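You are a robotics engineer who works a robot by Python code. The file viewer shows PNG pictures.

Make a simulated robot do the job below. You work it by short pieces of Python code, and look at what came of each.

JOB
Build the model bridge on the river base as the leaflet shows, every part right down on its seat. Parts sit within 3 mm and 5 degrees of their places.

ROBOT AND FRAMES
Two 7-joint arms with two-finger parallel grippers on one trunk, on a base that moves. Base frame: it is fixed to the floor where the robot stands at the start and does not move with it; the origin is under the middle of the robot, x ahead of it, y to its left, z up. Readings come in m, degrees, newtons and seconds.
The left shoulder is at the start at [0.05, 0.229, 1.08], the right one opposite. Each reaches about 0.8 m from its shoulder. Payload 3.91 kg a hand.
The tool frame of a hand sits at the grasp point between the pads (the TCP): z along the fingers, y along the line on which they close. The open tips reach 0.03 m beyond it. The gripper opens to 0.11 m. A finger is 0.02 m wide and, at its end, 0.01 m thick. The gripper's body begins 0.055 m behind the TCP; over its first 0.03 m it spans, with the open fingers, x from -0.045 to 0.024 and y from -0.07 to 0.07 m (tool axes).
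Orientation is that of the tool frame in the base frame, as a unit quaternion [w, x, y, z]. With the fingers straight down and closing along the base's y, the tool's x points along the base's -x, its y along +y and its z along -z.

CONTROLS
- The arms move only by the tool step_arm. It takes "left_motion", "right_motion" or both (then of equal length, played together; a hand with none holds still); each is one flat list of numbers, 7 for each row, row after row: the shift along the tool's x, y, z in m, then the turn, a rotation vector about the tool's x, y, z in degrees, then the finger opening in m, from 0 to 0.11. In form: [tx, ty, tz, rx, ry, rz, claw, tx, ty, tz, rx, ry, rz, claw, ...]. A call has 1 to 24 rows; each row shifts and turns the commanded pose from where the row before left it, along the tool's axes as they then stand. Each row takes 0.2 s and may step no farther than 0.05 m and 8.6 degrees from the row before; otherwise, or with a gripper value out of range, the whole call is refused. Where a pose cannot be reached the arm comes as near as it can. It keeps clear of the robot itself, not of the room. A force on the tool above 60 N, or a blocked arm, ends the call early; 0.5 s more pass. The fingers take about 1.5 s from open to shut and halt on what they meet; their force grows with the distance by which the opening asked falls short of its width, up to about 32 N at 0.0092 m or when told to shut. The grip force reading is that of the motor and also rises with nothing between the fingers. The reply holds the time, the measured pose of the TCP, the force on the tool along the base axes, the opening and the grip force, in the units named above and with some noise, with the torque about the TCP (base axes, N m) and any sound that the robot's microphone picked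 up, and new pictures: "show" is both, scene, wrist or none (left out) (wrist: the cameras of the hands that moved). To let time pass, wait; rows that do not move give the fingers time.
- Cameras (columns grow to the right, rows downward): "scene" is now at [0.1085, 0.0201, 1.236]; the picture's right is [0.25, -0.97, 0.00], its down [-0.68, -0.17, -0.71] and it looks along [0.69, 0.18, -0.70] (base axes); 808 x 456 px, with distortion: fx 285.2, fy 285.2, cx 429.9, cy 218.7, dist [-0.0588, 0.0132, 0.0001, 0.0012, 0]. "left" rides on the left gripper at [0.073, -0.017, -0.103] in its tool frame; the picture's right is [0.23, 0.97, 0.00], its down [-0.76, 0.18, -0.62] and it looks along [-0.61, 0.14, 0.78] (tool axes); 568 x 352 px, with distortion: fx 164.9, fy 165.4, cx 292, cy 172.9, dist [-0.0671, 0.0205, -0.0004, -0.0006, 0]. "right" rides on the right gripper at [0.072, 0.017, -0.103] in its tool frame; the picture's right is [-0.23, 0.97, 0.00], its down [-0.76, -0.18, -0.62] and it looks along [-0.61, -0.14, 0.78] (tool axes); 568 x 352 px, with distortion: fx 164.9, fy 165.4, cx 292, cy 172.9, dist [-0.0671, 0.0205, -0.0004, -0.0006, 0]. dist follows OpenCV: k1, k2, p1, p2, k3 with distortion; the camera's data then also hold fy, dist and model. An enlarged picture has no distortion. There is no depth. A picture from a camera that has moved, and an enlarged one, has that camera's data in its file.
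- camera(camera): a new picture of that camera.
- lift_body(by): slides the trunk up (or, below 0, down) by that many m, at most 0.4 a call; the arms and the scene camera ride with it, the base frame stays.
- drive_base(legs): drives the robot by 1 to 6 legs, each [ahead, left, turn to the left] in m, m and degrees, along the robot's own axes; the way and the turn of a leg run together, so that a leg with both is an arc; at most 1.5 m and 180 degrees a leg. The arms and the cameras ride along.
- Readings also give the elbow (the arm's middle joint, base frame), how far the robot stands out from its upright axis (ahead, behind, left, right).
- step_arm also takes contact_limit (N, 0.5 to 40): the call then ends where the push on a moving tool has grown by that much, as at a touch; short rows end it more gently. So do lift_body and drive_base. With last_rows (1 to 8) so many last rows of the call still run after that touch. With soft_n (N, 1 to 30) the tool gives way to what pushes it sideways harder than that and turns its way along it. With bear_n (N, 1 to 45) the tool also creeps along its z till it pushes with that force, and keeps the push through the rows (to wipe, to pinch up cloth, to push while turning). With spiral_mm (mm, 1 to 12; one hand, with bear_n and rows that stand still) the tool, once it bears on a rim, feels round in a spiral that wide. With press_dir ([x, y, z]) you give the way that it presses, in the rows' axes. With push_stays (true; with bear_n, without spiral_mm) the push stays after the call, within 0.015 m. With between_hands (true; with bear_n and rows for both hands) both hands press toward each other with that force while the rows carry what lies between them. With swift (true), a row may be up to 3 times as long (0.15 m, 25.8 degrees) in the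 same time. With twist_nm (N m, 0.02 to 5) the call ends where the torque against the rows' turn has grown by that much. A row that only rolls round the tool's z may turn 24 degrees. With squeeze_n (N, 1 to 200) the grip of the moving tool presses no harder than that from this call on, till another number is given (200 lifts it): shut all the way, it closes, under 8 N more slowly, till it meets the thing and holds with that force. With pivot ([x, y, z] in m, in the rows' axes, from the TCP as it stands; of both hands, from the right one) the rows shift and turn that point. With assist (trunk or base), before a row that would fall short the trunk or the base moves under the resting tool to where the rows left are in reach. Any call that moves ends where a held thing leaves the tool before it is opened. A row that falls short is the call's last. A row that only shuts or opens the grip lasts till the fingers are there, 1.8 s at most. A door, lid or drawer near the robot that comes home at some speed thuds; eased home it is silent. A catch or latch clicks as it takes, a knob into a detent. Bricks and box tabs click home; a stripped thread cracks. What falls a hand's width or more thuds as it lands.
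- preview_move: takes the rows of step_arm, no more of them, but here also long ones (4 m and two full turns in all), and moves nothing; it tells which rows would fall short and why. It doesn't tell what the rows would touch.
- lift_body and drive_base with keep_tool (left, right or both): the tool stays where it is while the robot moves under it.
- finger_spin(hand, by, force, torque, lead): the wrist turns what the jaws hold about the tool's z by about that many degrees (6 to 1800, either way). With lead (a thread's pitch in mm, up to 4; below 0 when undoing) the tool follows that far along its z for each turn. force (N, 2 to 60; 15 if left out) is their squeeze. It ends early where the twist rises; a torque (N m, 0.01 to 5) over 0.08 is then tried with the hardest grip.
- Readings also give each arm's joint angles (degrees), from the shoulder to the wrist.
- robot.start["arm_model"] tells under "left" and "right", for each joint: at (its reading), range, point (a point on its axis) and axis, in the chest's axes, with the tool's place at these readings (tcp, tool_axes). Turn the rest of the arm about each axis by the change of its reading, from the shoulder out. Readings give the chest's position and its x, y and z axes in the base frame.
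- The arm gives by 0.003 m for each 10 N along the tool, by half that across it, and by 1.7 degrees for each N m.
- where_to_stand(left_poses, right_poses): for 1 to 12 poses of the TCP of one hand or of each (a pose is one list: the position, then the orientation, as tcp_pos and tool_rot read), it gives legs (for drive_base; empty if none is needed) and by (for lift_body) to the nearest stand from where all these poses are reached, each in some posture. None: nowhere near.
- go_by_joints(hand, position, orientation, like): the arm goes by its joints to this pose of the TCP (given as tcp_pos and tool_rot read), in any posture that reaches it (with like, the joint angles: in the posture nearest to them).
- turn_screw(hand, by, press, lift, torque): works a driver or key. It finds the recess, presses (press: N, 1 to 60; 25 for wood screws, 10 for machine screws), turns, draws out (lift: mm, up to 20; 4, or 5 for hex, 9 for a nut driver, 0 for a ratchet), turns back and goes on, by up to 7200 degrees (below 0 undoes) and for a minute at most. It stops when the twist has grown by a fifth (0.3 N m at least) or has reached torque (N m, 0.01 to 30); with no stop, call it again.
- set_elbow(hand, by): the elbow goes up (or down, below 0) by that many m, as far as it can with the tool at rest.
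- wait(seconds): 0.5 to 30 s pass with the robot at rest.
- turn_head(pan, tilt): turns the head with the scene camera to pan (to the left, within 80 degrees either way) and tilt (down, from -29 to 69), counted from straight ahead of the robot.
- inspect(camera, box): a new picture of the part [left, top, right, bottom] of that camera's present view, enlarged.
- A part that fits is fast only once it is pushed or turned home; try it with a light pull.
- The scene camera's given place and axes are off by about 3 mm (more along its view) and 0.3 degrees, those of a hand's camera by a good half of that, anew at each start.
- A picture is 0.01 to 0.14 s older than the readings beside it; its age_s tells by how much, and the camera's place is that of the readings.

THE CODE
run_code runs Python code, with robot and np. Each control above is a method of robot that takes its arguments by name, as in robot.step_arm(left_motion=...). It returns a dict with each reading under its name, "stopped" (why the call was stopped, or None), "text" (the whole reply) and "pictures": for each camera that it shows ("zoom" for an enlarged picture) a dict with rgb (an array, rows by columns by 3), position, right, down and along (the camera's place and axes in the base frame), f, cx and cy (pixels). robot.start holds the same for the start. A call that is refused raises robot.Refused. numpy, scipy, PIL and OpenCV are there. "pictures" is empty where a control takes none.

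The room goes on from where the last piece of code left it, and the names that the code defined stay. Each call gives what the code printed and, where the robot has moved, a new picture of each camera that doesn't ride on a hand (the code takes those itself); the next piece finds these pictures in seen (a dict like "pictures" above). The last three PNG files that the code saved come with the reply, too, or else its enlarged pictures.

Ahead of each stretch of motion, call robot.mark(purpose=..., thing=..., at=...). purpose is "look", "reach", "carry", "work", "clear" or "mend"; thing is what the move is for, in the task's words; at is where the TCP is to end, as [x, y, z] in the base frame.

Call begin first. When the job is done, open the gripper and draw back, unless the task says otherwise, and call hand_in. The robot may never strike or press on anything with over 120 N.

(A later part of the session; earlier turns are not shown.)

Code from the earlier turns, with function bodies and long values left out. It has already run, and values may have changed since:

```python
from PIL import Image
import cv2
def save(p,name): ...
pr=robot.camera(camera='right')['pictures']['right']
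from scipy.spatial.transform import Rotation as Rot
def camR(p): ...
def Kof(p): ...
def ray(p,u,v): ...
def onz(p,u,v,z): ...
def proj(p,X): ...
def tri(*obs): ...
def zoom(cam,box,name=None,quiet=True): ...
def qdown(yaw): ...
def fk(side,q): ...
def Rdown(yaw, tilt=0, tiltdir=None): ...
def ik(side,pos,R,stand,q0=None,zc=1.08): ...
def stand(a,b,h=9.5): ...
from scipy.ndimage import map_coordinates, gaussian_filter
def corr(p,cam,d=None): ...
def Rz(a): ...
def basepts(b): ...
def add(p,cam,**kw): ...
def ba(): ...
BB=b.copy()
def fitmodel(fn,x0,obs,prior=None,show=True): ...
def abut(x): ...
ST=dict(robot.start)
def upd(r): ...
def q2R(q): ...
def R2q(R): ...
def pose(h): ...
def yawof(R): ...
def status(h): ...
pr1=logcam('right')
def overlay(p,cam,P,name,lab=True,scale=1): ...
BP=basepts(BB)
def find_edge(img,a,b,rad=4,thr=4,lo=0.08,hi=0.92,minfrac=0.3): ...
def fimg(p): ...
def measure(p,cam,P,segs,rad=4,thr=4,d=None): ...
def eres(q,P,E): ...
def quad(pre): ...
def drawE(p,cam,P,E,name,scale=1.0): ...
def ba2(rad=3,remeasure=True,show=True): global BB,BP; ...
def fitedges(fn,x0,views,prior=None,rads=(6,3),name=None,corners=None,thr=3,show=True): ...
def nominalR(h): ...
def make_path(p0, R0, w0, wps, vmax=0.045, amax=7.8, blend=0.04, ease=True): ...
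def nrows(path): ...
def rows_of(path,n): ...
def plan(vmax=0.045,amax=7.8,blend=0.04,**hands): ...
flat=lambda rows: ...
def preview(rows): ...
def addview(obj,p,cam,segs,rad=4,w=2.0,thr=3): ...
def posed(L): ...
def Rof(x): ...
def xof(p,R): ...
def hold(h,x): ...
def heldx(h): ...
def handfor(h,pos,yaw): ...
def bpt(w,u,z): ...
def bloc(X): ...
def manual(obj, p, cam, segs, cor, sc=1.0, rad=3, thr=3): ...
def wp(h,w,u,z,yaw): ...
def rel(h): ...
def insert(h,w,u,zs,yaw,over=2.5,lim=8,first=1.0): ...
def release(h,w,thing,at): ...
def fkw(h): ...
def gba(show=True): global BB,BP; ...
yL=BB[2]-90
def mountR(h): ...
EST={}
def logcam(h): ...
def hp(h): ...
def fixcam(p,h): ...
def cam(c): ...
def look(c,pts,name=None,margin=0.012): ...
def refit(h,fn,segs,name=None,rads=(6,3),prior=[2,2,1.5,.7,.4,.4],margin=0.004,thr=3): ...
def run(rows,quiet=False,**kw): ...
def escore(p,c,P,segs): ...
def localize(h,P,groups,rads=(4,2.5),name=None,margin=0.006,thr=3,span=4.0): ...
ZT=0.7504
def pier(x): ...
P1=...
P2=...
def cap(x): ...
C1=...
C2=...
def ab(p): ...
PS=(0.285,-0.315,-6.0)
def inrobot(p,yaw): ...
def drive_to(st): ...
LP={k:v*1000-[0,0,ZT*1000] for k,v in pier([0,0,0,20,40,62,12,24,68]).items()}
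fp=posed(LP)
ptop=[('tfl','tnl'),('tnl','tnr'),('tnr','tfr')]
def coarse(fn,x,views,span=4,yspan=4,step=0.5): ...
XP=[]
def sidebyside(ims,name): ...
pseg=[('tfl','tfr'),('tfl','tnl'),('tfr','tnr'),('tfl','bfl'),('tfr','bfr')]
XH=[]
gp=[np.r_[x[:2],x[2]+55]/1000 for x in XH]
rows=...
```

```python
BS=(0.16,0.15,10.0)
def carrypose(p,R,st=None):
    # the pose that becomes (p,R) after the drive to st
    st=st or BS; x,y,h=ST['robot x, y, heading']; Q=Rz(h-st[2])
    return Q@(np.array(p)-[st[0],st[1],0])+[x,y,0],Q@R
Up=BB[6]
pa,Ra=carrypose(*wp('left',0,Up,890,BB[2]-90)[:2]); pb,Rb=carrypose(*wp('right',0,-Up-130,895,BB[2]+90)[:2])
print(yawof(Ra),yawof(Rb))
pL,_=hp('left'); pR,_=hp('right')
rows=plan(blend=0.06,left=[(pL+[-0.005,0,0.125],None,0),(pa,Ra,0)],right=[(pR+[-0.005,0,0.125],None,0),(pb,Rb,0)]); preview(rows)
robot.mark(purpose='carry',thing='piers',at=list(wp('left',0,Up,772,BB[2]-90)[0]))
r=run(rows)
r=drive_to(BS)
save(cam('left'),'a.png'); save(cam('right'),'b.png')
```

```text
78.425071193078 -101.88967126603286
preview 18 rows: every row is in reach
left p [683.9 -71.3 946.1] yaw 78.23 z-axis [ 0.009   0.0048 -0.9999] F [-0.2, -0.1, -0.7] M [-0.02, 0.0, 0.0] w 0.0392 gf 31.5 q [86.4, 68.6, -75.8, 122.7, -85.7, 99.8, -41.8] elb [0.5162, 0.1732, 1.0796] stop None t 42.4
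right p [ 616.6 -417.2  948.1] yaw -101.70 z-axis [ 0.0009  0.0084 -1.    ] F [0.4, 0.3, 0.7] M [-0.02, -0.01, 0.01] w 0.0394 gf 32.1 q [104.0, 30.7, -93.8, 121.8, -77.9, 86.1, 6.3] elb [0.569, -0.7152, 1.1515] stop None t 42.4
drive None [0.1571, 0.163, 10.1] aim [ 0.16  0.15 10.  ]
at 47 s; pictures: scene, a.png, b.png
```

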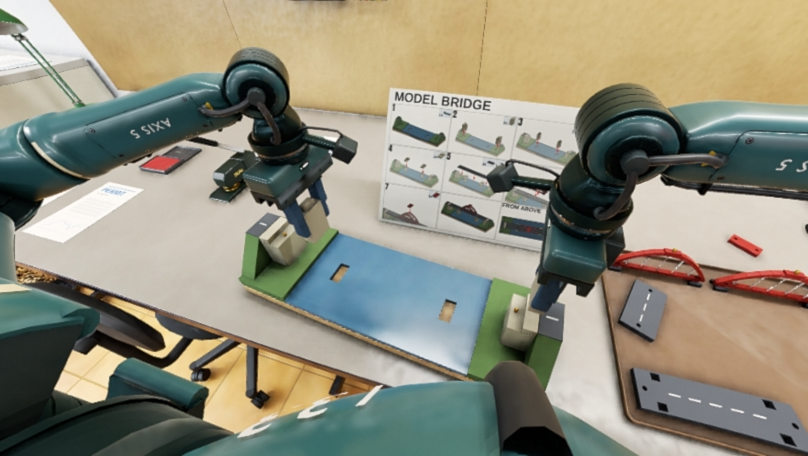

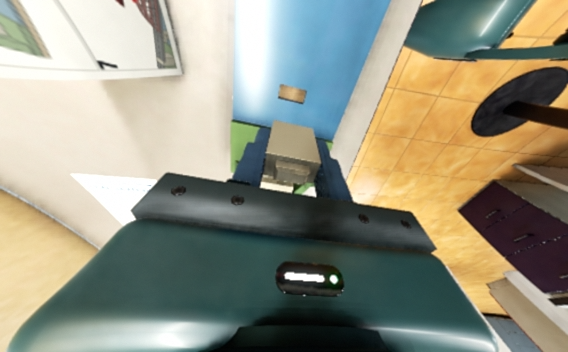

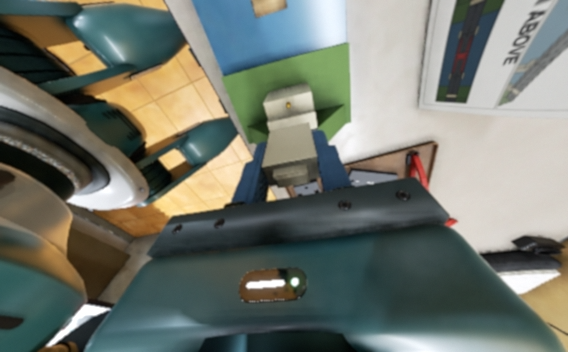

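```python
pseg2=[('tfl','tfr'),('tfl','bfl',.35,.95),('tfr','bfr',.35,.95),('bfl','bfr'),('tnl','tnr',.03,.15),('tnl','tnr',.85,.97),('tfl','bfl',.03,.35),('tfr','bfr',.03,.35)]
for i,h in enumerate(('left','right')):
    refit(h,fp,pseg2,name='ab'[i]+'.png',rads=(8,4),prior=[2,2,2,.5,.4,.4])
gPL=[quad('pL'),[('bLni','bLfi',.02,.25),('bLni','bLfi',.8,.98)]]
localize('left',BP,[quad('pL')],name='c.png',span=6); rel('left')
```

```text
[473.85 503.53 889.62 -85.83   0.36  -0.05] [(6, 8, 0.2)]
in hand [ 0.57 -0.18 55.92] [  -0.07   -0.32 -180.  ]
[502.9  153.15 894.45  94.3    0.23  -0.99] [(6, 8, 0.25)]
in hand [ 0.87  0.12 54.  ] [   0.08   -0.53 -179.87]
localize [-1.41 -0.54 -0.14 -0.01  0.01  0.01] [(4, 4, 0.73)]
held at (w,u,z) [ -2.27 121.77 889.48] yaw-base -89.98 tilt [ 0.35 -0.06]
at 47 s; pictures: a.png, b.png, c.png
```

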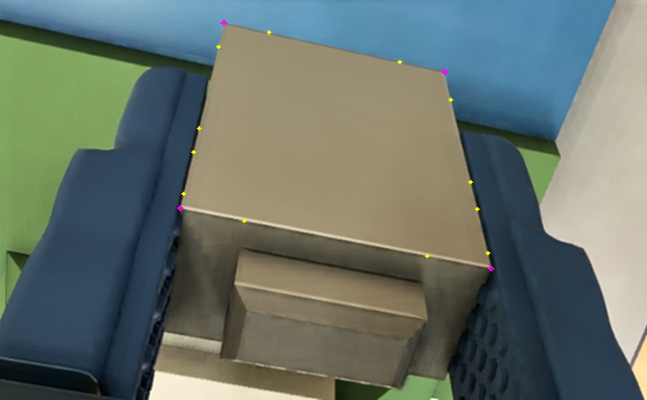

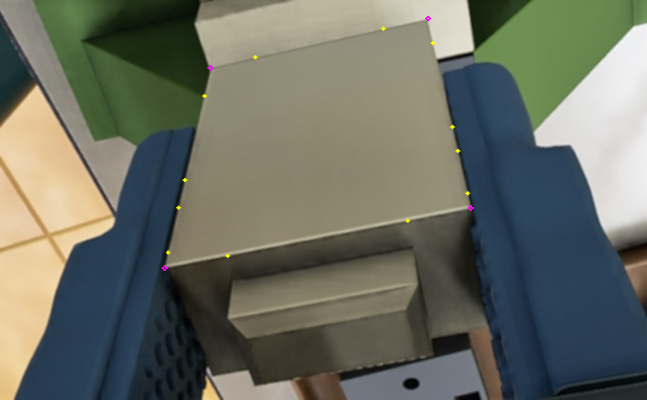

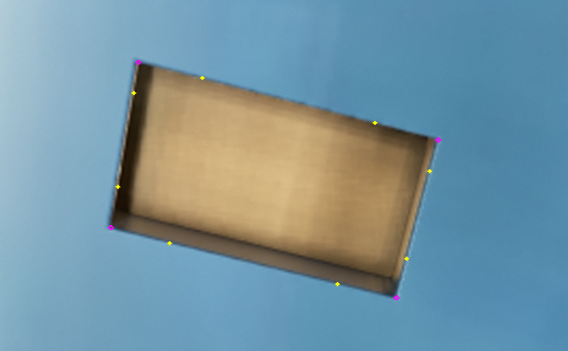

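```python
run(plan(vmax=0.035,blend=0.01,left=[wp('left',0,Up,815,BB[2]-90),wp('left',0,Up,791,BB[2]-90)]))
gp2=lambda S:[[('p'+S+'fi','p'+S+'ni'),('p'+S+'fi','p'+S+'fo',.03,.2),('p'+S+'ni','p'+S+'no',.03,.2)],[('b'+S+'ni','b'+S+'fi',.02,.2),('b'+S+'ni','b'+S+'fi',.8,.98)]]
localize('left',BP,gp2('L')[:1],name='c.png',span=4); rel('left')
```

```text
left p [477.3 491.3 846.7] yaw 94.14 z-axis [ 0.0053  0.0087 -0.9999] F [0.6, 0.3, -1.1] M [-0.05, 0.01, -0.02] w 0.0392 gf 31.4 q [74.5, 66.8, -82.3, 122.8, -99.2, 87.9, -40.2] elb [0.251, 0.6934, 1.0538] stop None t 48.7
localize [-2.56 -0.33  0.29 -0.    0.   -0.  ] [(3, 3, 0.12)]
held at (w,u,z) [ -0.22 109.53 791.  ] yaw-base -90.07 tilt [0.27 0.2 ]
at 49 s; pictures: scene, c.png
```

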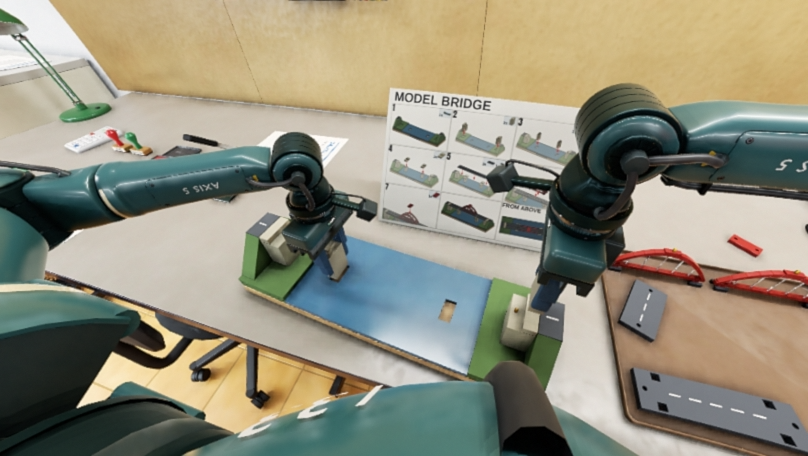

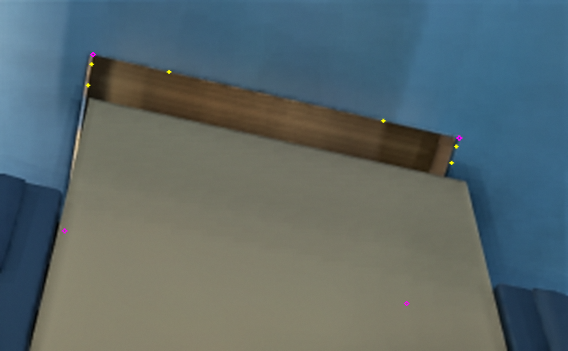

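```python
r=insert('left',0,Up,771.5,BB[2]-90,over=2.0)
zs=look('scene',list(fp(xof(bpt(0,Up,771.5),Rz(yL))).values()),margin=0.015); overlay(zs,'scene',{**fp(xof(bpt(0,Up,771.5),Rz(yL))),**BP},'b.png',False)
```

```text
left p [477.4 492.8 828. ] yaw 94.05 z-axis [-0.0001  0.0028 -1.    ] F [-1.2, -0.5, 4.9] M [-0.03, -0.06, 0.05] w 0.0392 gf 31.4 q [72.2, 66.3, -83.4, 121.5, -101.2, 85.6, -40.8] elb [0.2516, 0.6907, 1.0441] stop None t 50.2
held at (w,u,z) [  1.92 109.96 771.77] yaw-base -90.08 tilt [-0.06 -0.11]
at 50 s; pictures: scene, b.png
```

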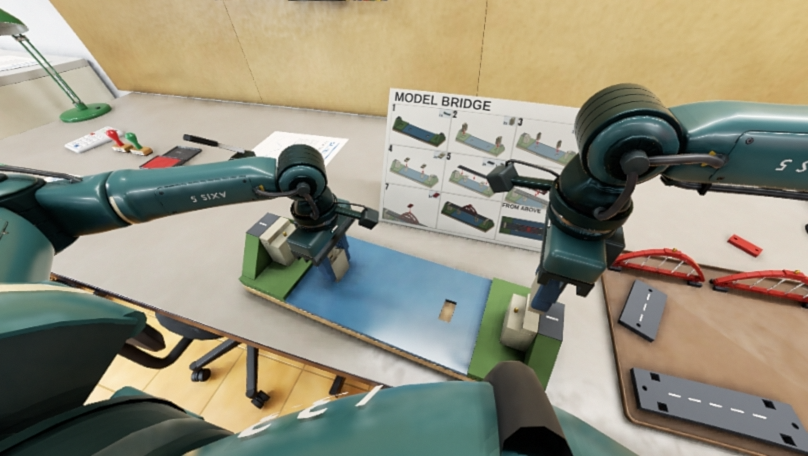

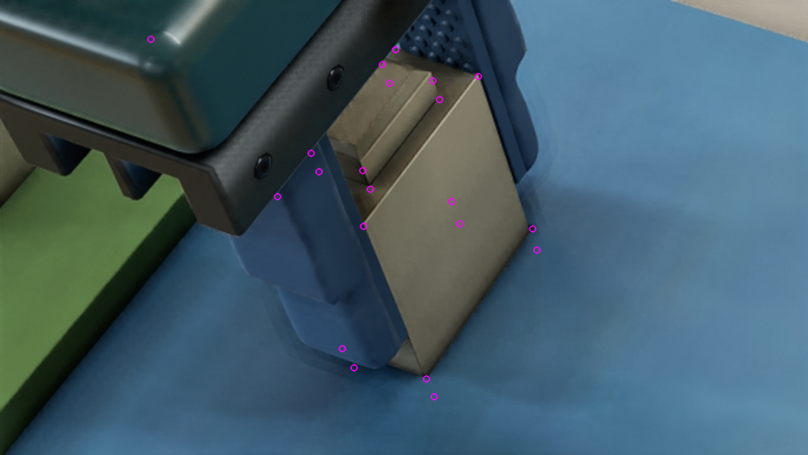

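```python
p0,R0=hp('left')
release('left',0.058,'left pier',p0+[0,0,0.12])
robot.mark(purpose='carry',thing='right pier',at=list(wp('right',0,-Up,771.7,BB[2]+90)[0]))
rows=plan(blend=0.03,left=[(p0+[0,0,0.06],None,None),(p0+[0,0.02,0.135],None,0.096)],right=[wp('right',0,-Up-20,885,BB[2]+90),wp('right',0,-Up,840,BB[2]+90),wp('right',0,-Up,795,BB[2]+90)]); preview(rows)
r=run(rows)
localize('right',BP,gp2('R')[:1],name='c.png',span=5); rel('right')
```

```text
preview 6 rows: every row is in reach
left p [477.1 513.7 963.4] yaw 94.13 z-axis [-0.007  -0.0017 -1.    ] F [0.2, -0.3, 0.7] M [0.02, 0.02, -0.03] w 0.0961 gf 0.0 q [85.5, 68.3, -71.7, 120.0, -84.1, 103.2, -43.9] elb [0.2469, 0.6941, 1.0815] stop None t 52.9
right p [490.8 272.2 847.8] yaw -85.87 z-axis [ 0.0002 -0.0057 -1.    ] F [-0.6, 0.4, 0.2] M [0.03, 0.0, 0.03] w 0.0394 gf 32.0 q [93.5, 5.7, -102.0, 102.7, -89.0, 78.3, 12.4] elb [0.5543, -0.0135, 1.1008] stop None t 52.9
localize [-1.65  0.07  0.48  0.    0.01  0.02] [(3, 3, 0.06)]
held at (w,u,z) [  -2.48 -109.63  795.24] yaw-base 90.13 tilt [ 0.09 -0.13]
at 53 s; pictures: scene, c.png
```

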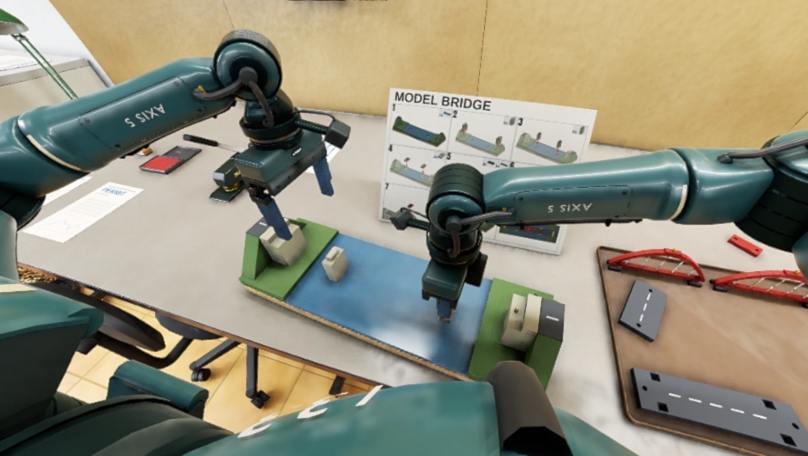

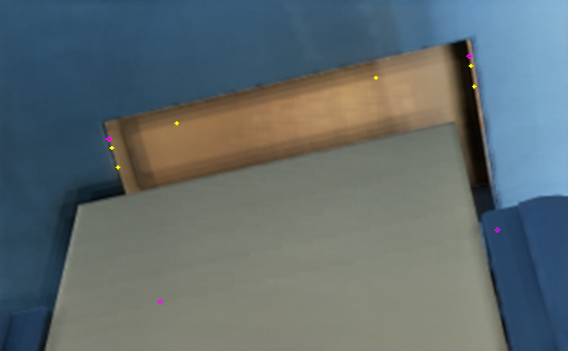

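```python
logcam('right'); g=gp2('R')[0]
p=look('right',[BP[k] for s in g for k in s[:2]],margin=0.006); print(p['f'],p['rgb'].shape)
t0,R0=EST['right']
for dy in np.arange(-4,4.1,0.8):
    row=[]
    for dx in np.arange(-4,1.1,0.8):
        EST['right']=(t0+np.array([dx,dy,0])/1000,R0); fixcam(p,'right'); row.append(escore(p,'right',BP,g))
    print('%.1f'%dy,np.round(row,1))
logcam('right')
```

```text
1585.7 (351, 568, 3)
-4.0 [2.4 2.6 3.9 5.5 2.7 3.  3.6]
-3.2 [3.  3.2 4.8 7.8 3.  3.9 4.1]
-2.4 [ 5.6  6.   7.  11.   4.1  5.8  5.4]
-1.6 [ 4.8  5.7  6.9 11.   4.4  6.8  6.4]
-0.8 [ 4.6  5.9  7.1 10.9  4.7  6.9  6. ]
-0.0 [ 5.   6.5  7.6 10.9  5.2  7.4  6.2]
0.8 [3.6 5.1 6.  8.7 3.5 5.4 4.4]
1.6 [3.4 5.  6.3 8.6 3.9 5.6 4.6]
2.4 [3.2 4.9 6.2 8.3 3.9 5.7 4.7]
3.2 [2.8 4.3 5.9 7.1 4.  5.7 4.7]
4.0 [3.4 4.7 6.4 6.1 4.2 5.9 4.6]
at 53 s; pictures: 299_zoom.png
```

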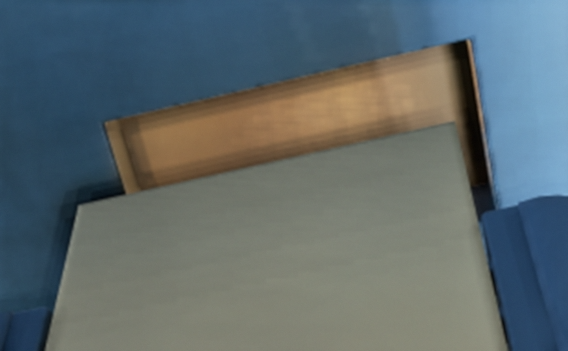

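```python
def escore(p,c,P,segs,tol=0.35):
    q=corr(p,c); img=fimg(p); H,W=img.shape[:2]
    if '_g' not in p:
        sm=gaussian_filter(img,(1.0,1.0,0)); p['_g']=np.gradient(sm,axis=1),np.gradient(sm,axis=0)
    gx,gy=p['_g']; tot=0; R=camR(q)
    for s in segs:
        c3=(np.array([P[s[0]],P[s[1]]])-q['position'])@R; a,b=c3[:,:2]/c3[:,2:]*p['f']+[p['cx'],p['cy']]
        lo,hi=(s[2],s[3]) if len(s)>2 else (.08,.92); d=(b-a)/np.linalg.norm(b-a); n=np.array([-d[1],d[0]])
        t=tol/1000*p['f']/c3[:,2].mean(); k=int(np.ceil(t)); off=np.linspace(-t,t,2*k+1)
        xy=(a+(b-a)*np.linspace(lo,hi,16)[:,None])[:,None]+off[None,:,None]*n
        ok=((xy[...,0]>1)&(xy[...,0]<W-2)&(xy[...,1]>1)&(xy[...,1]<H-2)).all(1)
        if ok.sum()<3: continue
        i=np.round(xy[ok]).astype(int); g=np.linalg.norm(gx[i[...,1],i[...,0]]*n[0]+gy[i[...,1],i[...,0]]*n[1],axis=2)*(1-0.15*(off/t)**2)
        tot+=np.sqrt(np.minimum(g.max(1),25)).sum()/16
    return tot
localize('right',BP,gp2('R')[:1],name='c.png',span=4); rel('right')
```

```text
localize [-1.52 -1.81  0.55 -0.    0.   -0.01] [(3, 3, 0.08)]
held at (w,u,z) [  -2.49 -111.52  795.31] yaw-base 90.10 tilt [ 0.09 -0.13]
at 53 s; pictures: c.png
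```

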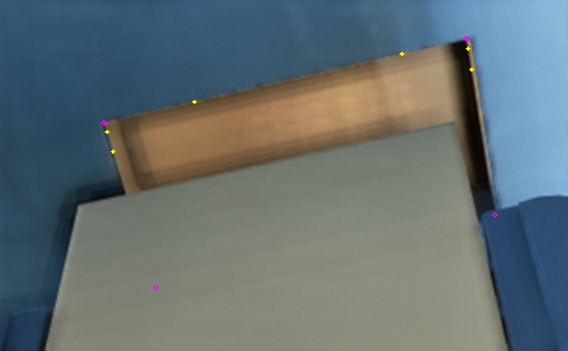

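```python
r=insert('right',0.1,-Up,771.7,BB[2]+90,over=2.0,first=8)
zs=look('scene',list(fp(xof(bpt(0,-Up,771.7),Rz(yL))).values()),margin=0.015); overlay(zs,'scene',{**fp(xof(bpt(0,-Up,771.7),Rz(yL))),**BP},'b.png',False)
```

```text
right p [493.3 273.8 826.4] yaw -86.19 z-axis [ 0.0059 -0.0083 -0.9999] F [0.5, 2.2, 7.6] M [0.13, 0.05, 0.08] w 0.0394 gf 32.0 q [92.6, 4.6, -105.3, 101.1, -90.5, 75.2, 12.7] elb [0.5553, -0.0053, 1.0953] stop None t 54.5
held at (w,u,z) [   2.28 -108.11  772.35] yaw-base 89.74 tilt [-0.2  -0.02]
at 55 s; pictures: scene, b.png
```

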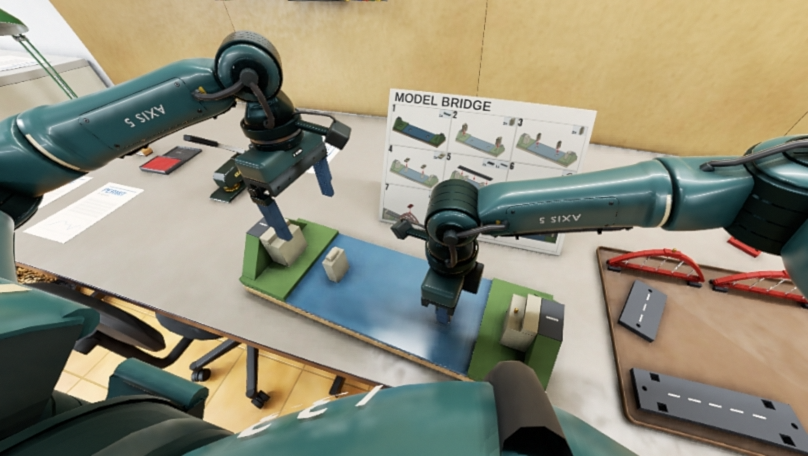

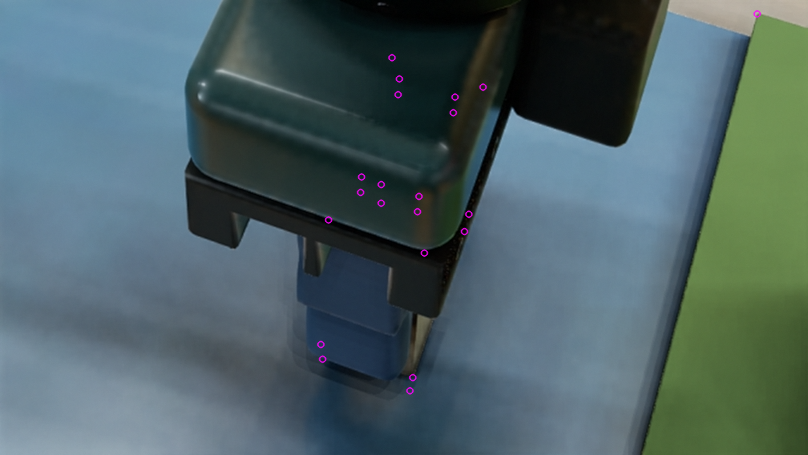

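```python
p0,R0=hp('right')
release('right',0.058,'right pier',p0+[0,0,0.12])
gc2=np.array([C2[0]/1000,C2[1]/1000,0.7825])
pb,Rb=carrypose(gc2+[0.03,-0.03,0.16],Rdown(C2[2]-180),PS)
rows=plan(blend=0.04,right=[(p0+[0,0,0.065],None,None),(p0+[0,-0.03,0.125],None,0.07),(pb,Rb,0.096)]); preview(rows)
robot.mark(purpose='reach',thing='pier caps',at=list(gc2))
r=run(rows)
XPR=xof(bpt(0,-Up,771.7),Rz(yL)); XPL=xof(bpt(0,Up,771.7),Rz(yL))
za=look('scene',list(fp(XPR).values()),margin=0.01); zb=look('scene',list(fp(XPL).values()),margin=0.01)
for z,X,n in((za,XPR,'a.png'),(zb,XPL,'b.png')):
    x=fitedges(fp,X,[(z,'scene',[('tfl','tfr'),('tfr','tnr'),('tnl','tnr'),('tfr','bfr',.05,.8),('tfl','bfl',.05,.8),('tnr','bnr',.05,.8)])],prior=[1,1,3,1,.5,.5],rads=(8,4),name=n); print(bloc(x[:3]/1000))
r=drive_to(PS)
```

```text
preview 9 rows: every row is in reach
right p [486.6  54.7 940.3] yaw -102.34 z-axis [-0.0072 -0.0006 -1.    ] F [-0.2, -0.3, 0.4] M [0.01, 0.01, -0.03] w 0.0965 gf 0.0 q [106.3, 50.8, -96.0, 135.5, -77.6, 87.4, 16.1] elb [0.487, -0.2429, 1.1391] stop None t 58.3
[491.46 271.63 771.83 -86.13   0.02   0.04] [(6, 6, 0.13)]
[  -0.0816 -110.3493  771.8298]
[475.85 492.23 770.78 -86.63  -0.07   0.01] [(5, 6, 0.54)]
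[  0.352  110.8059 770.7779]
drive None [0.2821, -0.3165, -5.9] aim [ 0.285 -0.315 -6.   ]
at 63 s; pictures: scene, a.png, b.png
```

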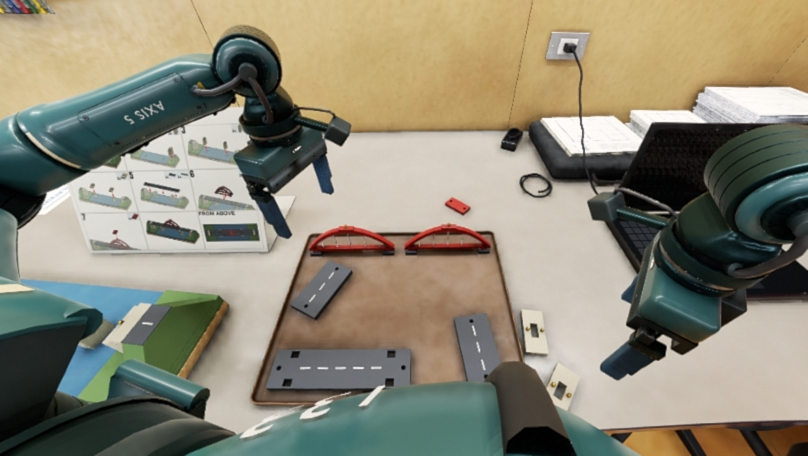

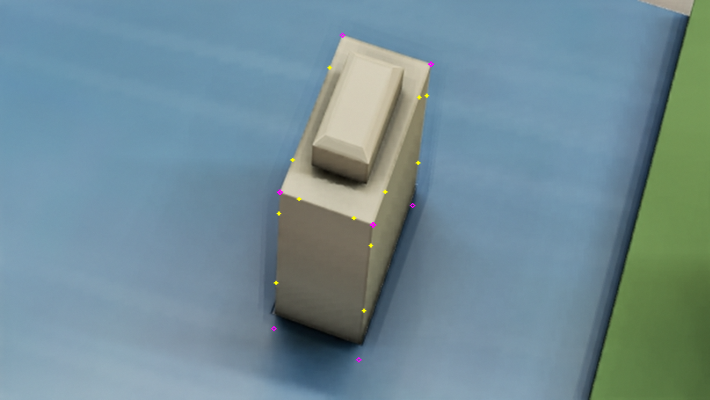

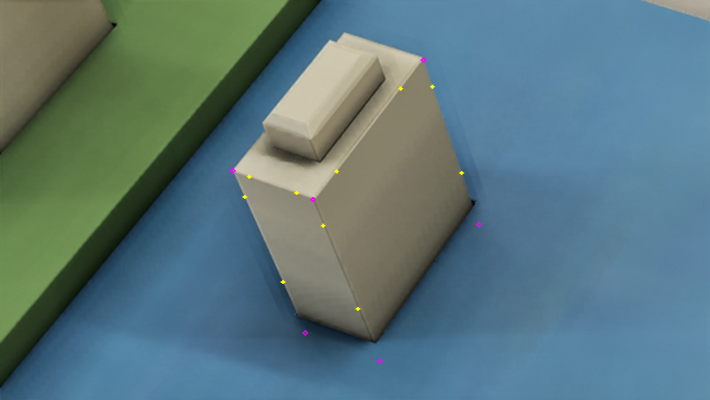

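```python
ctop=[('tfl','tfr'),('tfr','tnr'),('tnr','tnl'),('tnl','tfl')]; chole=[('hfl','hfr'),('hfr','hnr'),('hnr','hnl'),('hnl','hfl')]
zq1=look('scene',list(cap(C1).values()),margin=0.008); zq2=look('right',list(cap(C1).values()),margin=0.008)
zq3=look('scene',list(cap(C2).values()),margin=0.008); zq4=look('right',list(cap(C2).values()),margin=0.008)
overlay(zq1,'scene',cap(C1),'a.png'); 
im=[]
for z,c,C in((zq2,'right',C1),(zq4,'right',C2)):
    overlay(z,c,cap(C),'t.png',False); im.append(np.array(Image.open('t.png')))
import os; os.remove('t.png')
sidebyside(im,'b.png'); overlay(zq3,'scene',cap(C2),'c.png')
```

```text
at 63 s; pictures: a.png, b.png, c.png
```

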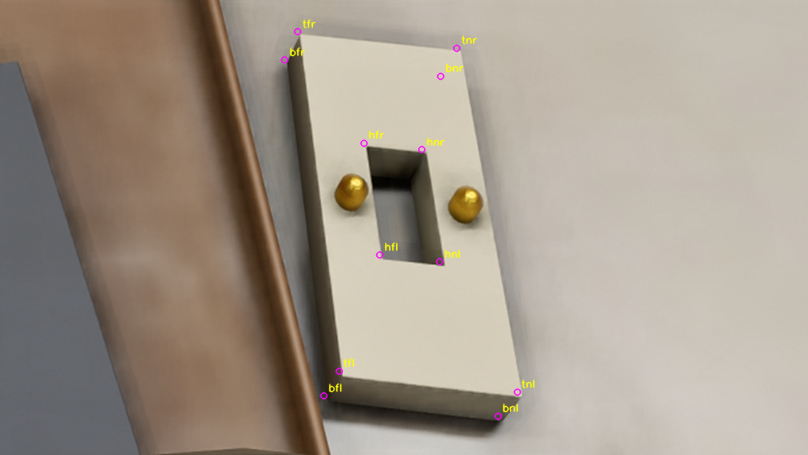

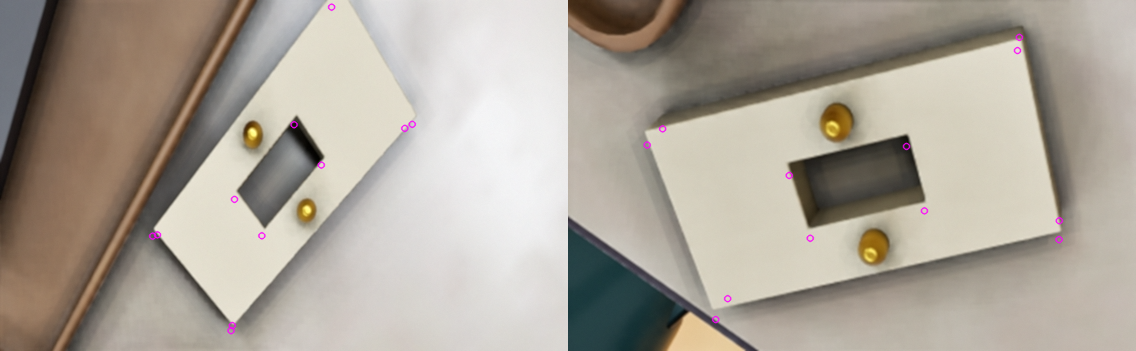

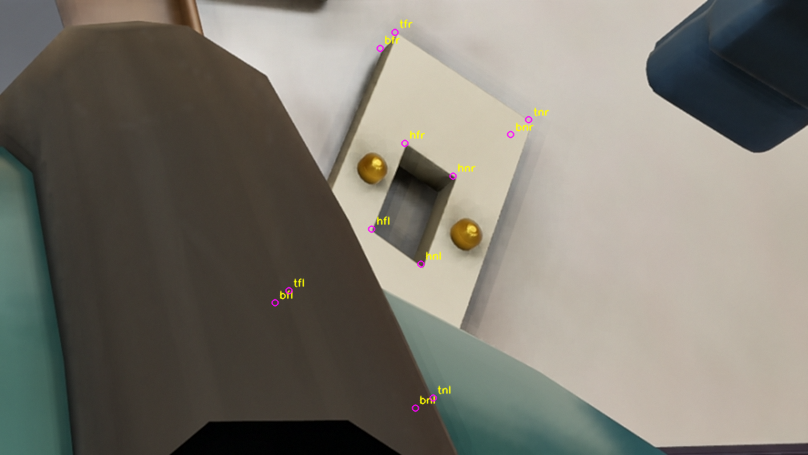

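```python
C1=fitedges(cap,C1+[-.8,-.8,0,0,0,0,0,0],[(zq1,'scene',ctop+chole+[('bfl','bnl'),('bfl','bfr')])],prior=[5,5,3,2,2,1,2,2],rads=(4,3))
LC={k:v*1000-[0,0,ZT*1000] for k,v in cap(np.r_[0,0,0,C1[3:]]).items()}; fc=posed(LC)
XC1=np.r_[C1[:2],ZT*1000,C1[2],0,0]
vs=[(zq4,'right',ctop+chole)]; x=coarse(fc,np.r_[C2[:2],ZT*1000,C2[2],0,0],vs,4,0,0.5); XC2=fitedges(fc,x,vs,prior=[5,5,1,3,.1,.1],rads=(5,3))
gc2=np.r_[XC2[:2],ZT*1000+32]/1000
rows=plan(blend=0.03,right=[(gc2+[0,0,0.075],Rdown(XC2[3]-180),0.094),(gc2+[0,0,0.03],None,None)]); preview(rows)
r=run(rows)
z=look('right',list(fc(XC2).values()),margin=0.008); vs=[(z,'right',ctop+chole)]
x=coarse(fc,XC2,vs,3,0,0.5); XC2h=fitedges(fc,x,vs,prior=[5,5,1.5,3,.1,.1],rads=(5,3),name='a.png')
```

```text
[ 629.36 -449.69   92.31   35.85   75.7    13.45   12.94   24.93] [(10, 10, 0.07)]
[ 541.92 -478.19  750.96   61.      0.     -0.  ] [(8, 8, 0.22)]
preview 5 rows: every row is in reach
right p [ 542.4 -477.5  811.6] yaw -118.82 z-axis [-0.001   0.0017 -1.    ] F [0.6, -0.5, 0.8] M [0.02, 0.02, 0.02] w 0.0938 gf 0.0 q [90.6, 43.0, -110.1, 138.6, -104.7, 76.7, 30.1] elb [0.5288, -0.7687, 1.0694] stop None t 64.4
[ 542.69 -477.1   750.36   60.98    0.     -0.01] [(8, 8, 0.23)]
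at 64 s; pictures: scene, a.png
```

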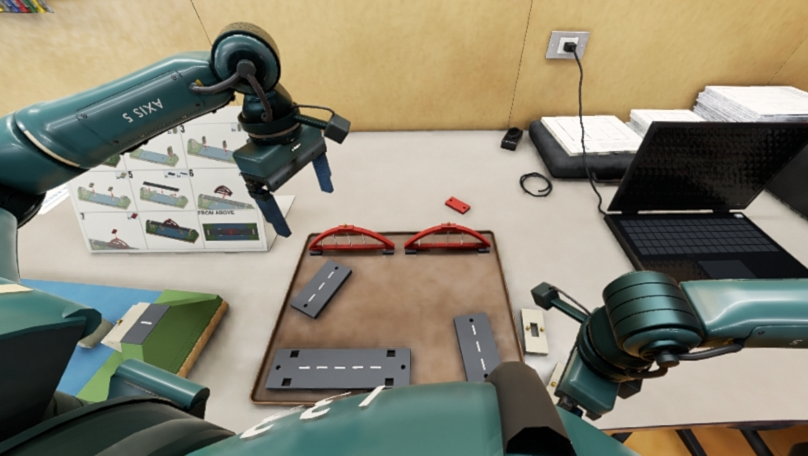

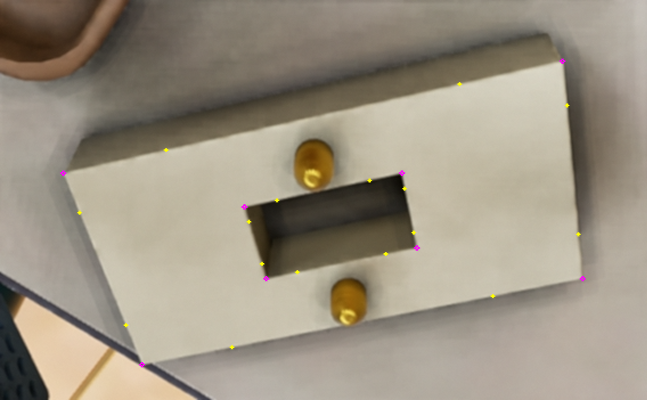

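```python
g=np.r_[XC2h[:2],XC2h[2]+32.5]/1000
rows=plan(vmax=0.02,right=[(g,Rdown(XC2h[3]-180),0.094)]); rows['right'].append([0,0,0,0,0,0,0.0])
r=run(rows)
z=look('right',list(fc(XC2h).values()),margin=0.005); vs=[(z,'right',ctop+chole)]
x=coarse(fc,XC2h,vs,2,0,0.5); x=fitedges(fc,x,vs,prior=[5,5,1.5,3,.3,.3],rads=(5,3),name='a.png'); hold('right',x)
assert 0.072<ST['right_width']<0.078
gc1=np.r_[XC1[:2]+[1.5,1.5],ZT*1000+32]/1000
p0,_=hp('right'); pb,Rb=inrobot([0.35,-0.38,0.90],-95)
rows=plan(blend=0.04,right=[(p0+[0,0,0.06],None,0),(pb,Rb,0)],left=[(gc1+[0.01,0.08,0.11],Rdown(XC1[3]),0.094),(gc1+[0,0,0.075],None,None),(gc1+[0,0,0.03],None,None)]); preview(rows)
for h in rows:
    p,R=hp(h); tr=[]
    for rw in rows[h]:
        p=p+R@rw[:3]; R=R@Rot.from_rotvec(rw[3:6],degrees=True).as_matrix(); tr.append(p[1].round(3))
    print(h,np.array(tr))
```

```text
right p [ 541.6 -475.8  783.6] yaw -119.23 z-axis [-0.001   0.0017 -1.    ] F [-1.4, 0.3, -1.0] M [-0.03, -0.06, 0.01] w 0.0755 gf 31.8 q [86.5, 42.0, -112.6, 136.5, -110.3, 75.0, 31.1] elb [0.5333, -0.7628, 1.0582] stop None t 66.4
[ 541.88 -477.05  750.75   60.93    0.12    0.23] [(8, 8, 0.24)]
in hand [-0.43  0.09 33.21] [  -0.01    0.24 -179.79]
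preview 12 rows: every row is in reach
right [-0.477 -0.478 -0.498 -0.527 -0.555 -0.583 -0.611 -0.639 -0.667 -0.695 -0.721 -0.731]
left [-0.086 -0.125 -0.165 -0.205 -0.244 -0.284 -0.323 -0.363 -0.401 -0.438 -0.448 -0.448]
at 66 s; pictures: scene, a.png
```

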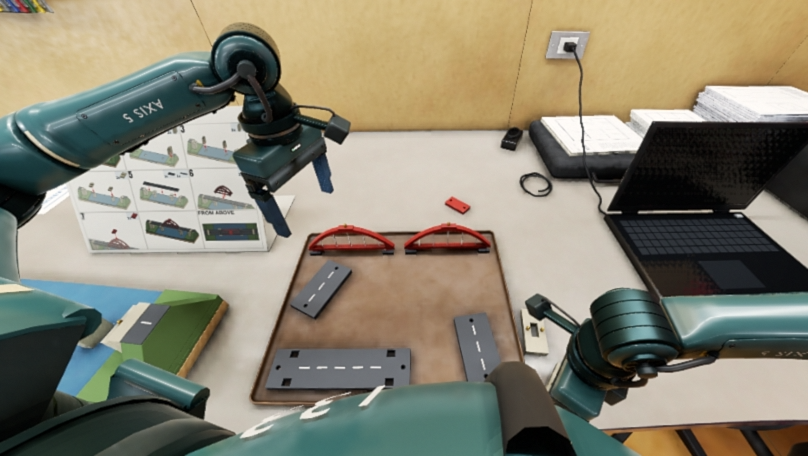

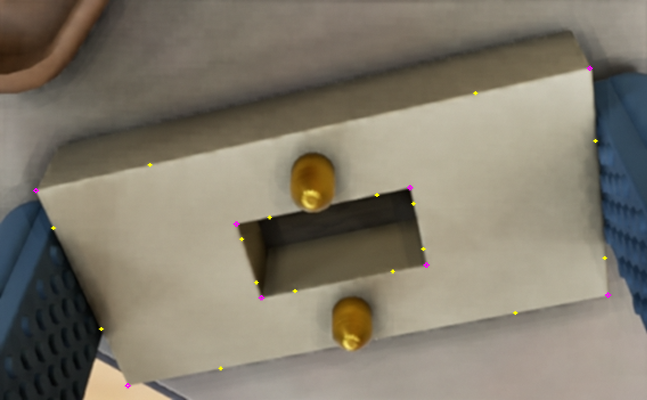

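```python
a=cam('right')
sidebyside([cv2.resize(np.asarray(pr['rgb'])[:, :284],None,fx=2,fy=2,interpolation=cv2.INTER_CUBIC),cv2.resize(np.asarray(pr1['rgb'])[:, :284],None,fx=2,fy=2,interpolation=cv2.INTER_CUBIC)],'a.png'); save(a,'b.png')
pts=np.array([[0.31,-0.86,z] for z in(0.5,0.75,1.0)]+[[0.31,-0.95,z] for z in (0.5,0.75,1.0)])
print(proj(pr,pts)*2,proj(pr1,pts)*2+[568,0],proj(a,pts))
```

```text
[[ 267.0729  228.1488]
 [ 141.254   281.2475]
 [-392.9772  423.6143]
 [ 234.5614  237.8412]
 [  92.728   292.3081]
 [-611.9757  454.9747]] [[     610.8133      -95.0993]
 [   -1095.9724     -976.6936]
 [-2925657.4273 -1058302.5246]
 [     510.2456     -113.1456]
 [   -2027.4415    -1291.0578]
 [-3695062.0654 -1161479.9586]] [[315.1756 215.3881]
 [324.5997 291.4005]
 [358.9466 539.7573]
 [328.564  225.3945]
 [342.0995 298.0076]
 [385.8351 508.2602]]
at 66 s; pictures: a.png, b.png
```

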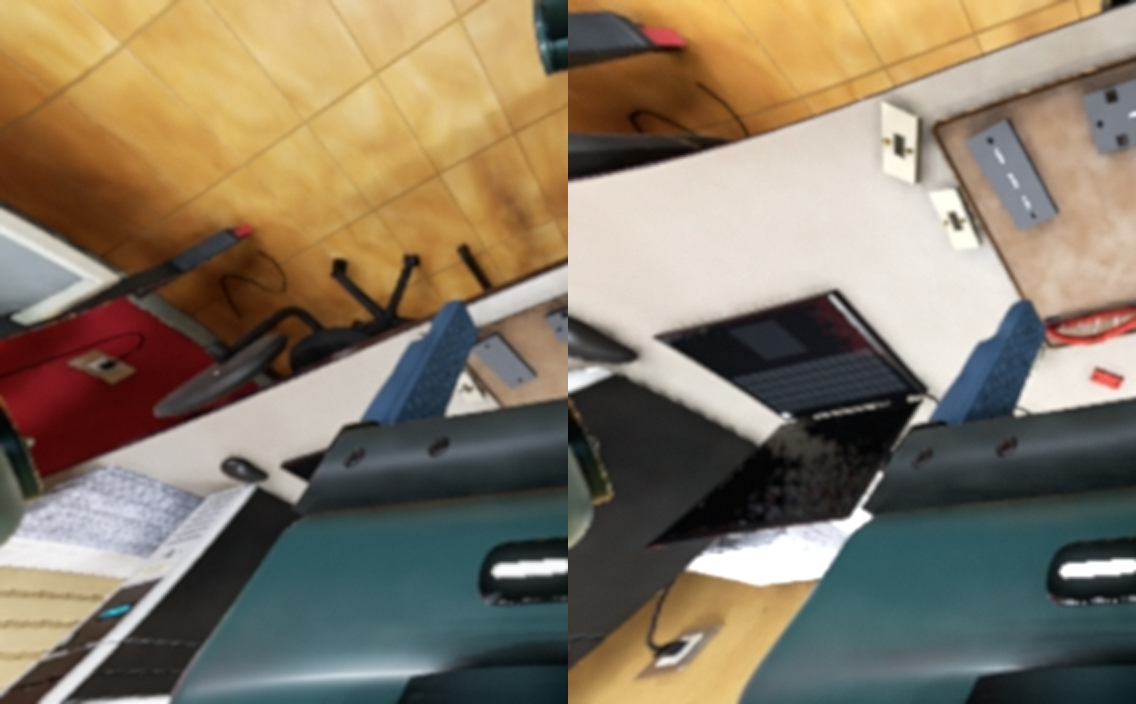

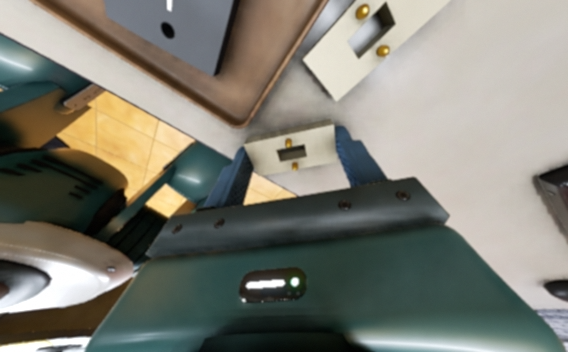

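```python
print('red tip',tri((pr,122,115),(pr1,56,19)),'chair',tri((pr,142,170),(pr1,78,71)),onz(pr,80,205,0.85),onz(pr,80,205,0.95))
print('laptop corner',onz(corr(cam('scene'),'scene'),660,305,0.76))
pb,Rb=inrobot([0.38,-0.375,0.90],-95)
rows=plan(blend=0.04,right=[(p0+[0,0,0.06],None,0),(pb,Rb,0)],left=[(gc1+[0.01,0.08,0.11],Rdown(XC1[3]),0.094),(gc1+[0,0,0.075],None,None),(gc1+[0,0,0.03],None,None)])
print(ik('right',pb,Rb,ST['robot x, y, heading'],ST['right_joint angles']))
robot.mark(purpose='reach',thing='second pier cap',at=list(gc1))
r=run(rows)
z=look('left',list(fc(XC1).values()),margin=0.010); vs=[(z,'left',ctop+chole)]
x=coarse(fc,XC1+[1.5,1.5,0,0,0,0],vs,4,0,0.5); XC1h=fitedges(fc,x,vs,prior=[5,5,1.5,3,.1,.1],rads=(5,3),name='a.png')
```

```text
red tip (array([ 0.3374, -1.4029,  0.0504]), [9.52, 9.52]) chair (array([ 0.5252, -0.8925,  0.606 ]), [20.32, 20.32]) [ 0.487  -0.9269  0.85  ] [ 0.4175 -0.6983  0.95  ]
laptop corner [ 0.7112 -0.6899  0.76  ]
(array([ 101.,   80., -101.,  115.,  -88.,   90.,  -50.]), 0.0, array([ 0.35, -0.86,  1.09]))
right p [ 620.3 -728.5  900.6] yaw -100.96 z-axis [ 0.0038 -0.0046 -1.    ] F [-0.5, -0.1, 0.5] M [-0.01, -0.02, 0.02] w 0.0755 gf 32.3 q [100.9, 80.7, -101.1, 116.1, -88.8, 89.0, -49.8] elb [0.3498, -0.8561, 1.0972] stop None t 69.3
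left p [ 630.7 -448.3  812.5] yaw 91.94 z-axis [-0.0043  0.0013 -1.    ] F [-0.5, 0.2, -0.3] M [0.02, 0.03, 0.02] w 0.094 gf 0.0 q [76.0, -0.9, -91.1, 91.2, -103.7, 89.4, 10.3] elb [0.6571, -0.1486, 1.0149] stop None t 69.3
[ 630.99 -449.    749.08   92.27   -0.01    0.01] [(8, 8, 0.31)]
at 69 s; pictures: scene, a.png
```

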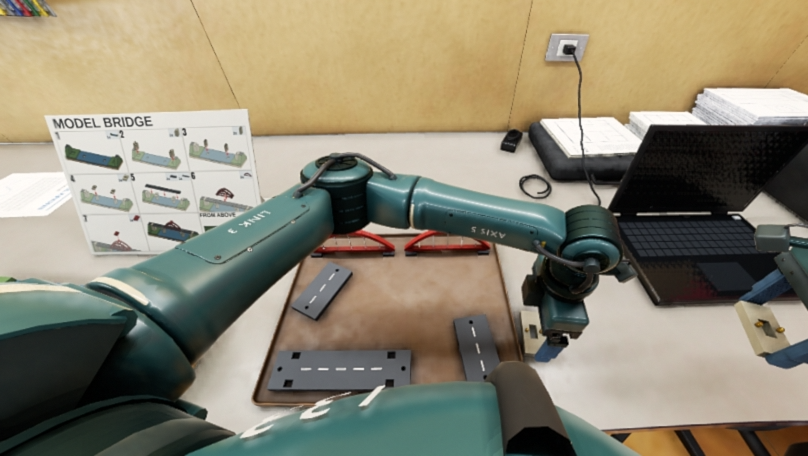

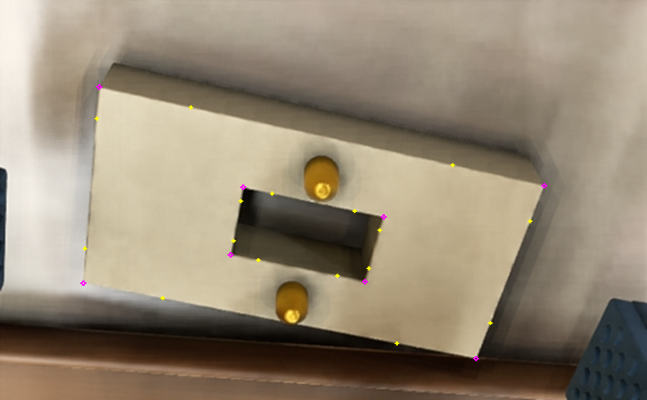

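```python
g=np.r_[XC1h[:2],XC1h[2]+33]/1000
rows=plan(vmax=0.02,left=[(g,Rdown(XC1h[3]),0.094)]); rows['left'].append([0,0,0,0,0,0,0.0])
r=run(rows)
z=look('left',list(fc(XC1h).values()),margin=0.005); vs=[(z,'left',ctop+chole)]
x=coarse(fc,XC1h,vs,2,0,0.5); x=fitedges(fc,x,vs,prior=[5,5,1.5,3,.3,.3],rads=(5,3),name='a.png'); hold('left',x)
assert 0.072<ST['left_width']<0.078
yC={'left':BB[2]+90,'right':BB[2]+90}
pa,Ra=carrypose(*wp('left',0,Up-10,905,yC['left'])[:2]); pb,Rb=carrypose(*wp('right',0,-Up-140,905,yC['right'])[:2])
print(yawof(Ra),yawof(Rb))
pL,_=hp('left'); pR,_=hp('right')
rows=plan(blend=0.05,left=[(pL+[0,0,0.08],None,0),(pa,Ra,0)],right=[(pR+[0,0.02,0.03],None,0),(pb,Rb,0)]); preview(rows)
def ytrack(rows):
    out={}
    for h in rows:
        p,R=hp(h); tr=[]
        for rw in rows[h]:
            p=p+R@rw[:3]; R=R@Rot.from_rotvec(rw[3:6],degrees=True).as_matrix(); tr.append(p)
        out[h]=np.array(tr)
    d=np.linalg.norm((out['left']-out['right'])[:,:2],axis=1); print('min distance of the hands',d.min().round(3)); return d.min()
assert ytrack(rows)>0.25
robot.mark(purpose='carry',thing='pier caps',at=list(wp('left',0,Up,833.7,yC['left'])[0]))
r=run(rows)
r=drive_to(BS)
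save(cam('left'),'b.png')
```

```text
left p [ 631.9 -448.8  780.9] yaw 92.59 z-axis [ 0.0057  0.0001 -1.    ] F [-0.3, -0.5, 0.6] M [-0.06, 0.02, -0.01] w 0.0752 gf 31.8 q [74.0, -1.4, -93.5, 89.4, -106.3, 86.9, 10.3] elb [0.6512, -0.1518, 0.9936] stop None t 71.4
[ 631.91 -448.76  748.14   92.34   -0.13   -0.03] [(8, 8, 0.39)]
in hand [-0.73 -0.13 33.  ] [ 0.18 -0.01 -0.21]
78.46669943537252 -101.95436526728251
preview 12 rows: every row is in reach
min distance of the hands 0.251
left p [676.4 -84.4 938.6] yaw 78.39 z-axis [ 0.0025 -0.0031 -1.    ] F [-0.5, 0.3, -0.6] M [0.02, -0.01, 0.03] w 0.0752 gf 31.5 q [83.8, 67.1, -72.9, 124.4, -85.6, 100.6, -38.2] elb [0.5246, 0.167, 1.071] stop None t 74.3
right p [ 605.9 -426.2  938.1] yaw -101.61 z-axis [ 0.0018  0.0041 -1.    ] F [-1.0, -1.1, 0.4] M [0.02, -0.01, -0.01] w 0.0755 gf 31.5 q [103.7, 32.6, -93.9, 124.1, -78.6, 86.1, 6.4] elb [0.5608, -0.7222, 1.1432] stop None t 74.3
drive None [0.1685, 0.1551, 9.7] aim [ 0.16  0.15 10.  ]
at 79 s; pictures: scene, a.png, b.png
```

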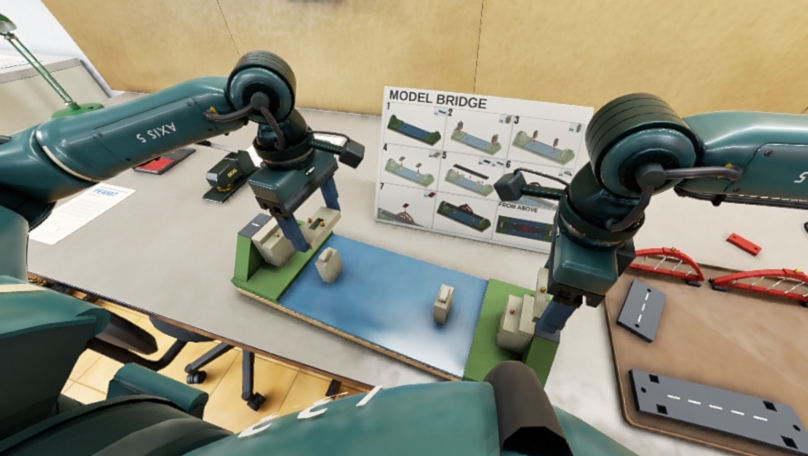

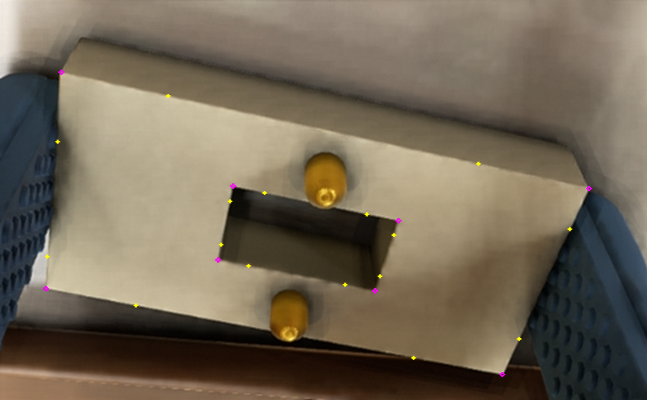

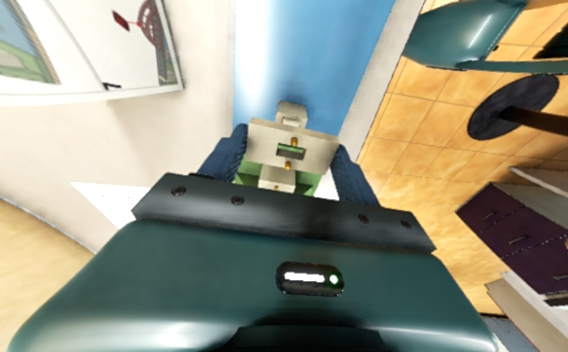

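```python
LPW=dict(LP); LPW.update(wfl=(10,20,8.9),wfr=(10,-20,8.9))
PL=posed(LPW)(xof(bpt(0,Up,771.7),Rz(BB[2]-90))); PR=posed(LPW)(xof(bpt(0,-Up,771.7),Rz(BB[2]+90)))
for i,h in enumerate(('left','right')): refit(h,fc,ctop+chole+[('bnl','bnr') if h=='left' else ('bfl','bfr')],rads=(5,3),prior=[2,2,2,.5,.6,.6])
localize('left',PL,[[('tfl','tfr'),('tfl','wfl'),('tfr','wfr'),('wfl','wfr'),('tfl','tnl',.05,.6),('tfr','tnr',.05,.6)]],name='a.png',span=5); rel('left')
run(plan(vmax=0.03,blend=0.01,left=[wp('left',0,Up,870,yC['left']),wp('left',0,Up,847,yC['left'])]))
gpier=[[('tfl','wfl',.55,.95),('tfr','wfr',.55,.95),('wfl','wfr')]]
localize('left',PL,gpier,name='b.png',span=4); rel('left')
```

```text
[478.8  485.72 905.22  94.2    0.38  -0.18] [(9, 9, 0.32)]
in hand [-0.92 -0.08 33.32] [ 0.49 -0.12 -0.06]
[505.68 134.87 904.44  94.18  -0.25  -0.31] [(9, 9, 0.15)]
in hand [-0.15  0.28 32.91] [  -0.25    0.14 -179.73]
localize [-1.9  -1.31  0.16 -0.16  0.05  0.05] [(6, 6, 0.59)]
held at (w,u,z) [  0.8  102.84 905.38] yaw-base 90.09 tilt [ 0.45 -0.03]
left p [476.8 491.3 879.2] yaw 94.14 z-axis [ 0.0083  0.006  -0.9999] F [0.0, -0.4, -1.1] M [-0.01, 0.03, 0.0] w 0.0752 gf 31.4 q [76.4, 69.3, -76.7, 125.5, -94.1, 93.0, -40.1] elb [0.2518, 0.6895, 1.0518] stop None t 80.2
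localize [-2.14 -0.72  0.33 -0.    0.03  0.05] [(3, 3, 1.01)]
held at (w,u,z) [ -0.77 110.5  846.14] yaw-base 89.99 tilt [ 0.   -0.38]
at 80 s; pictures: scene, a.png, b.png
```

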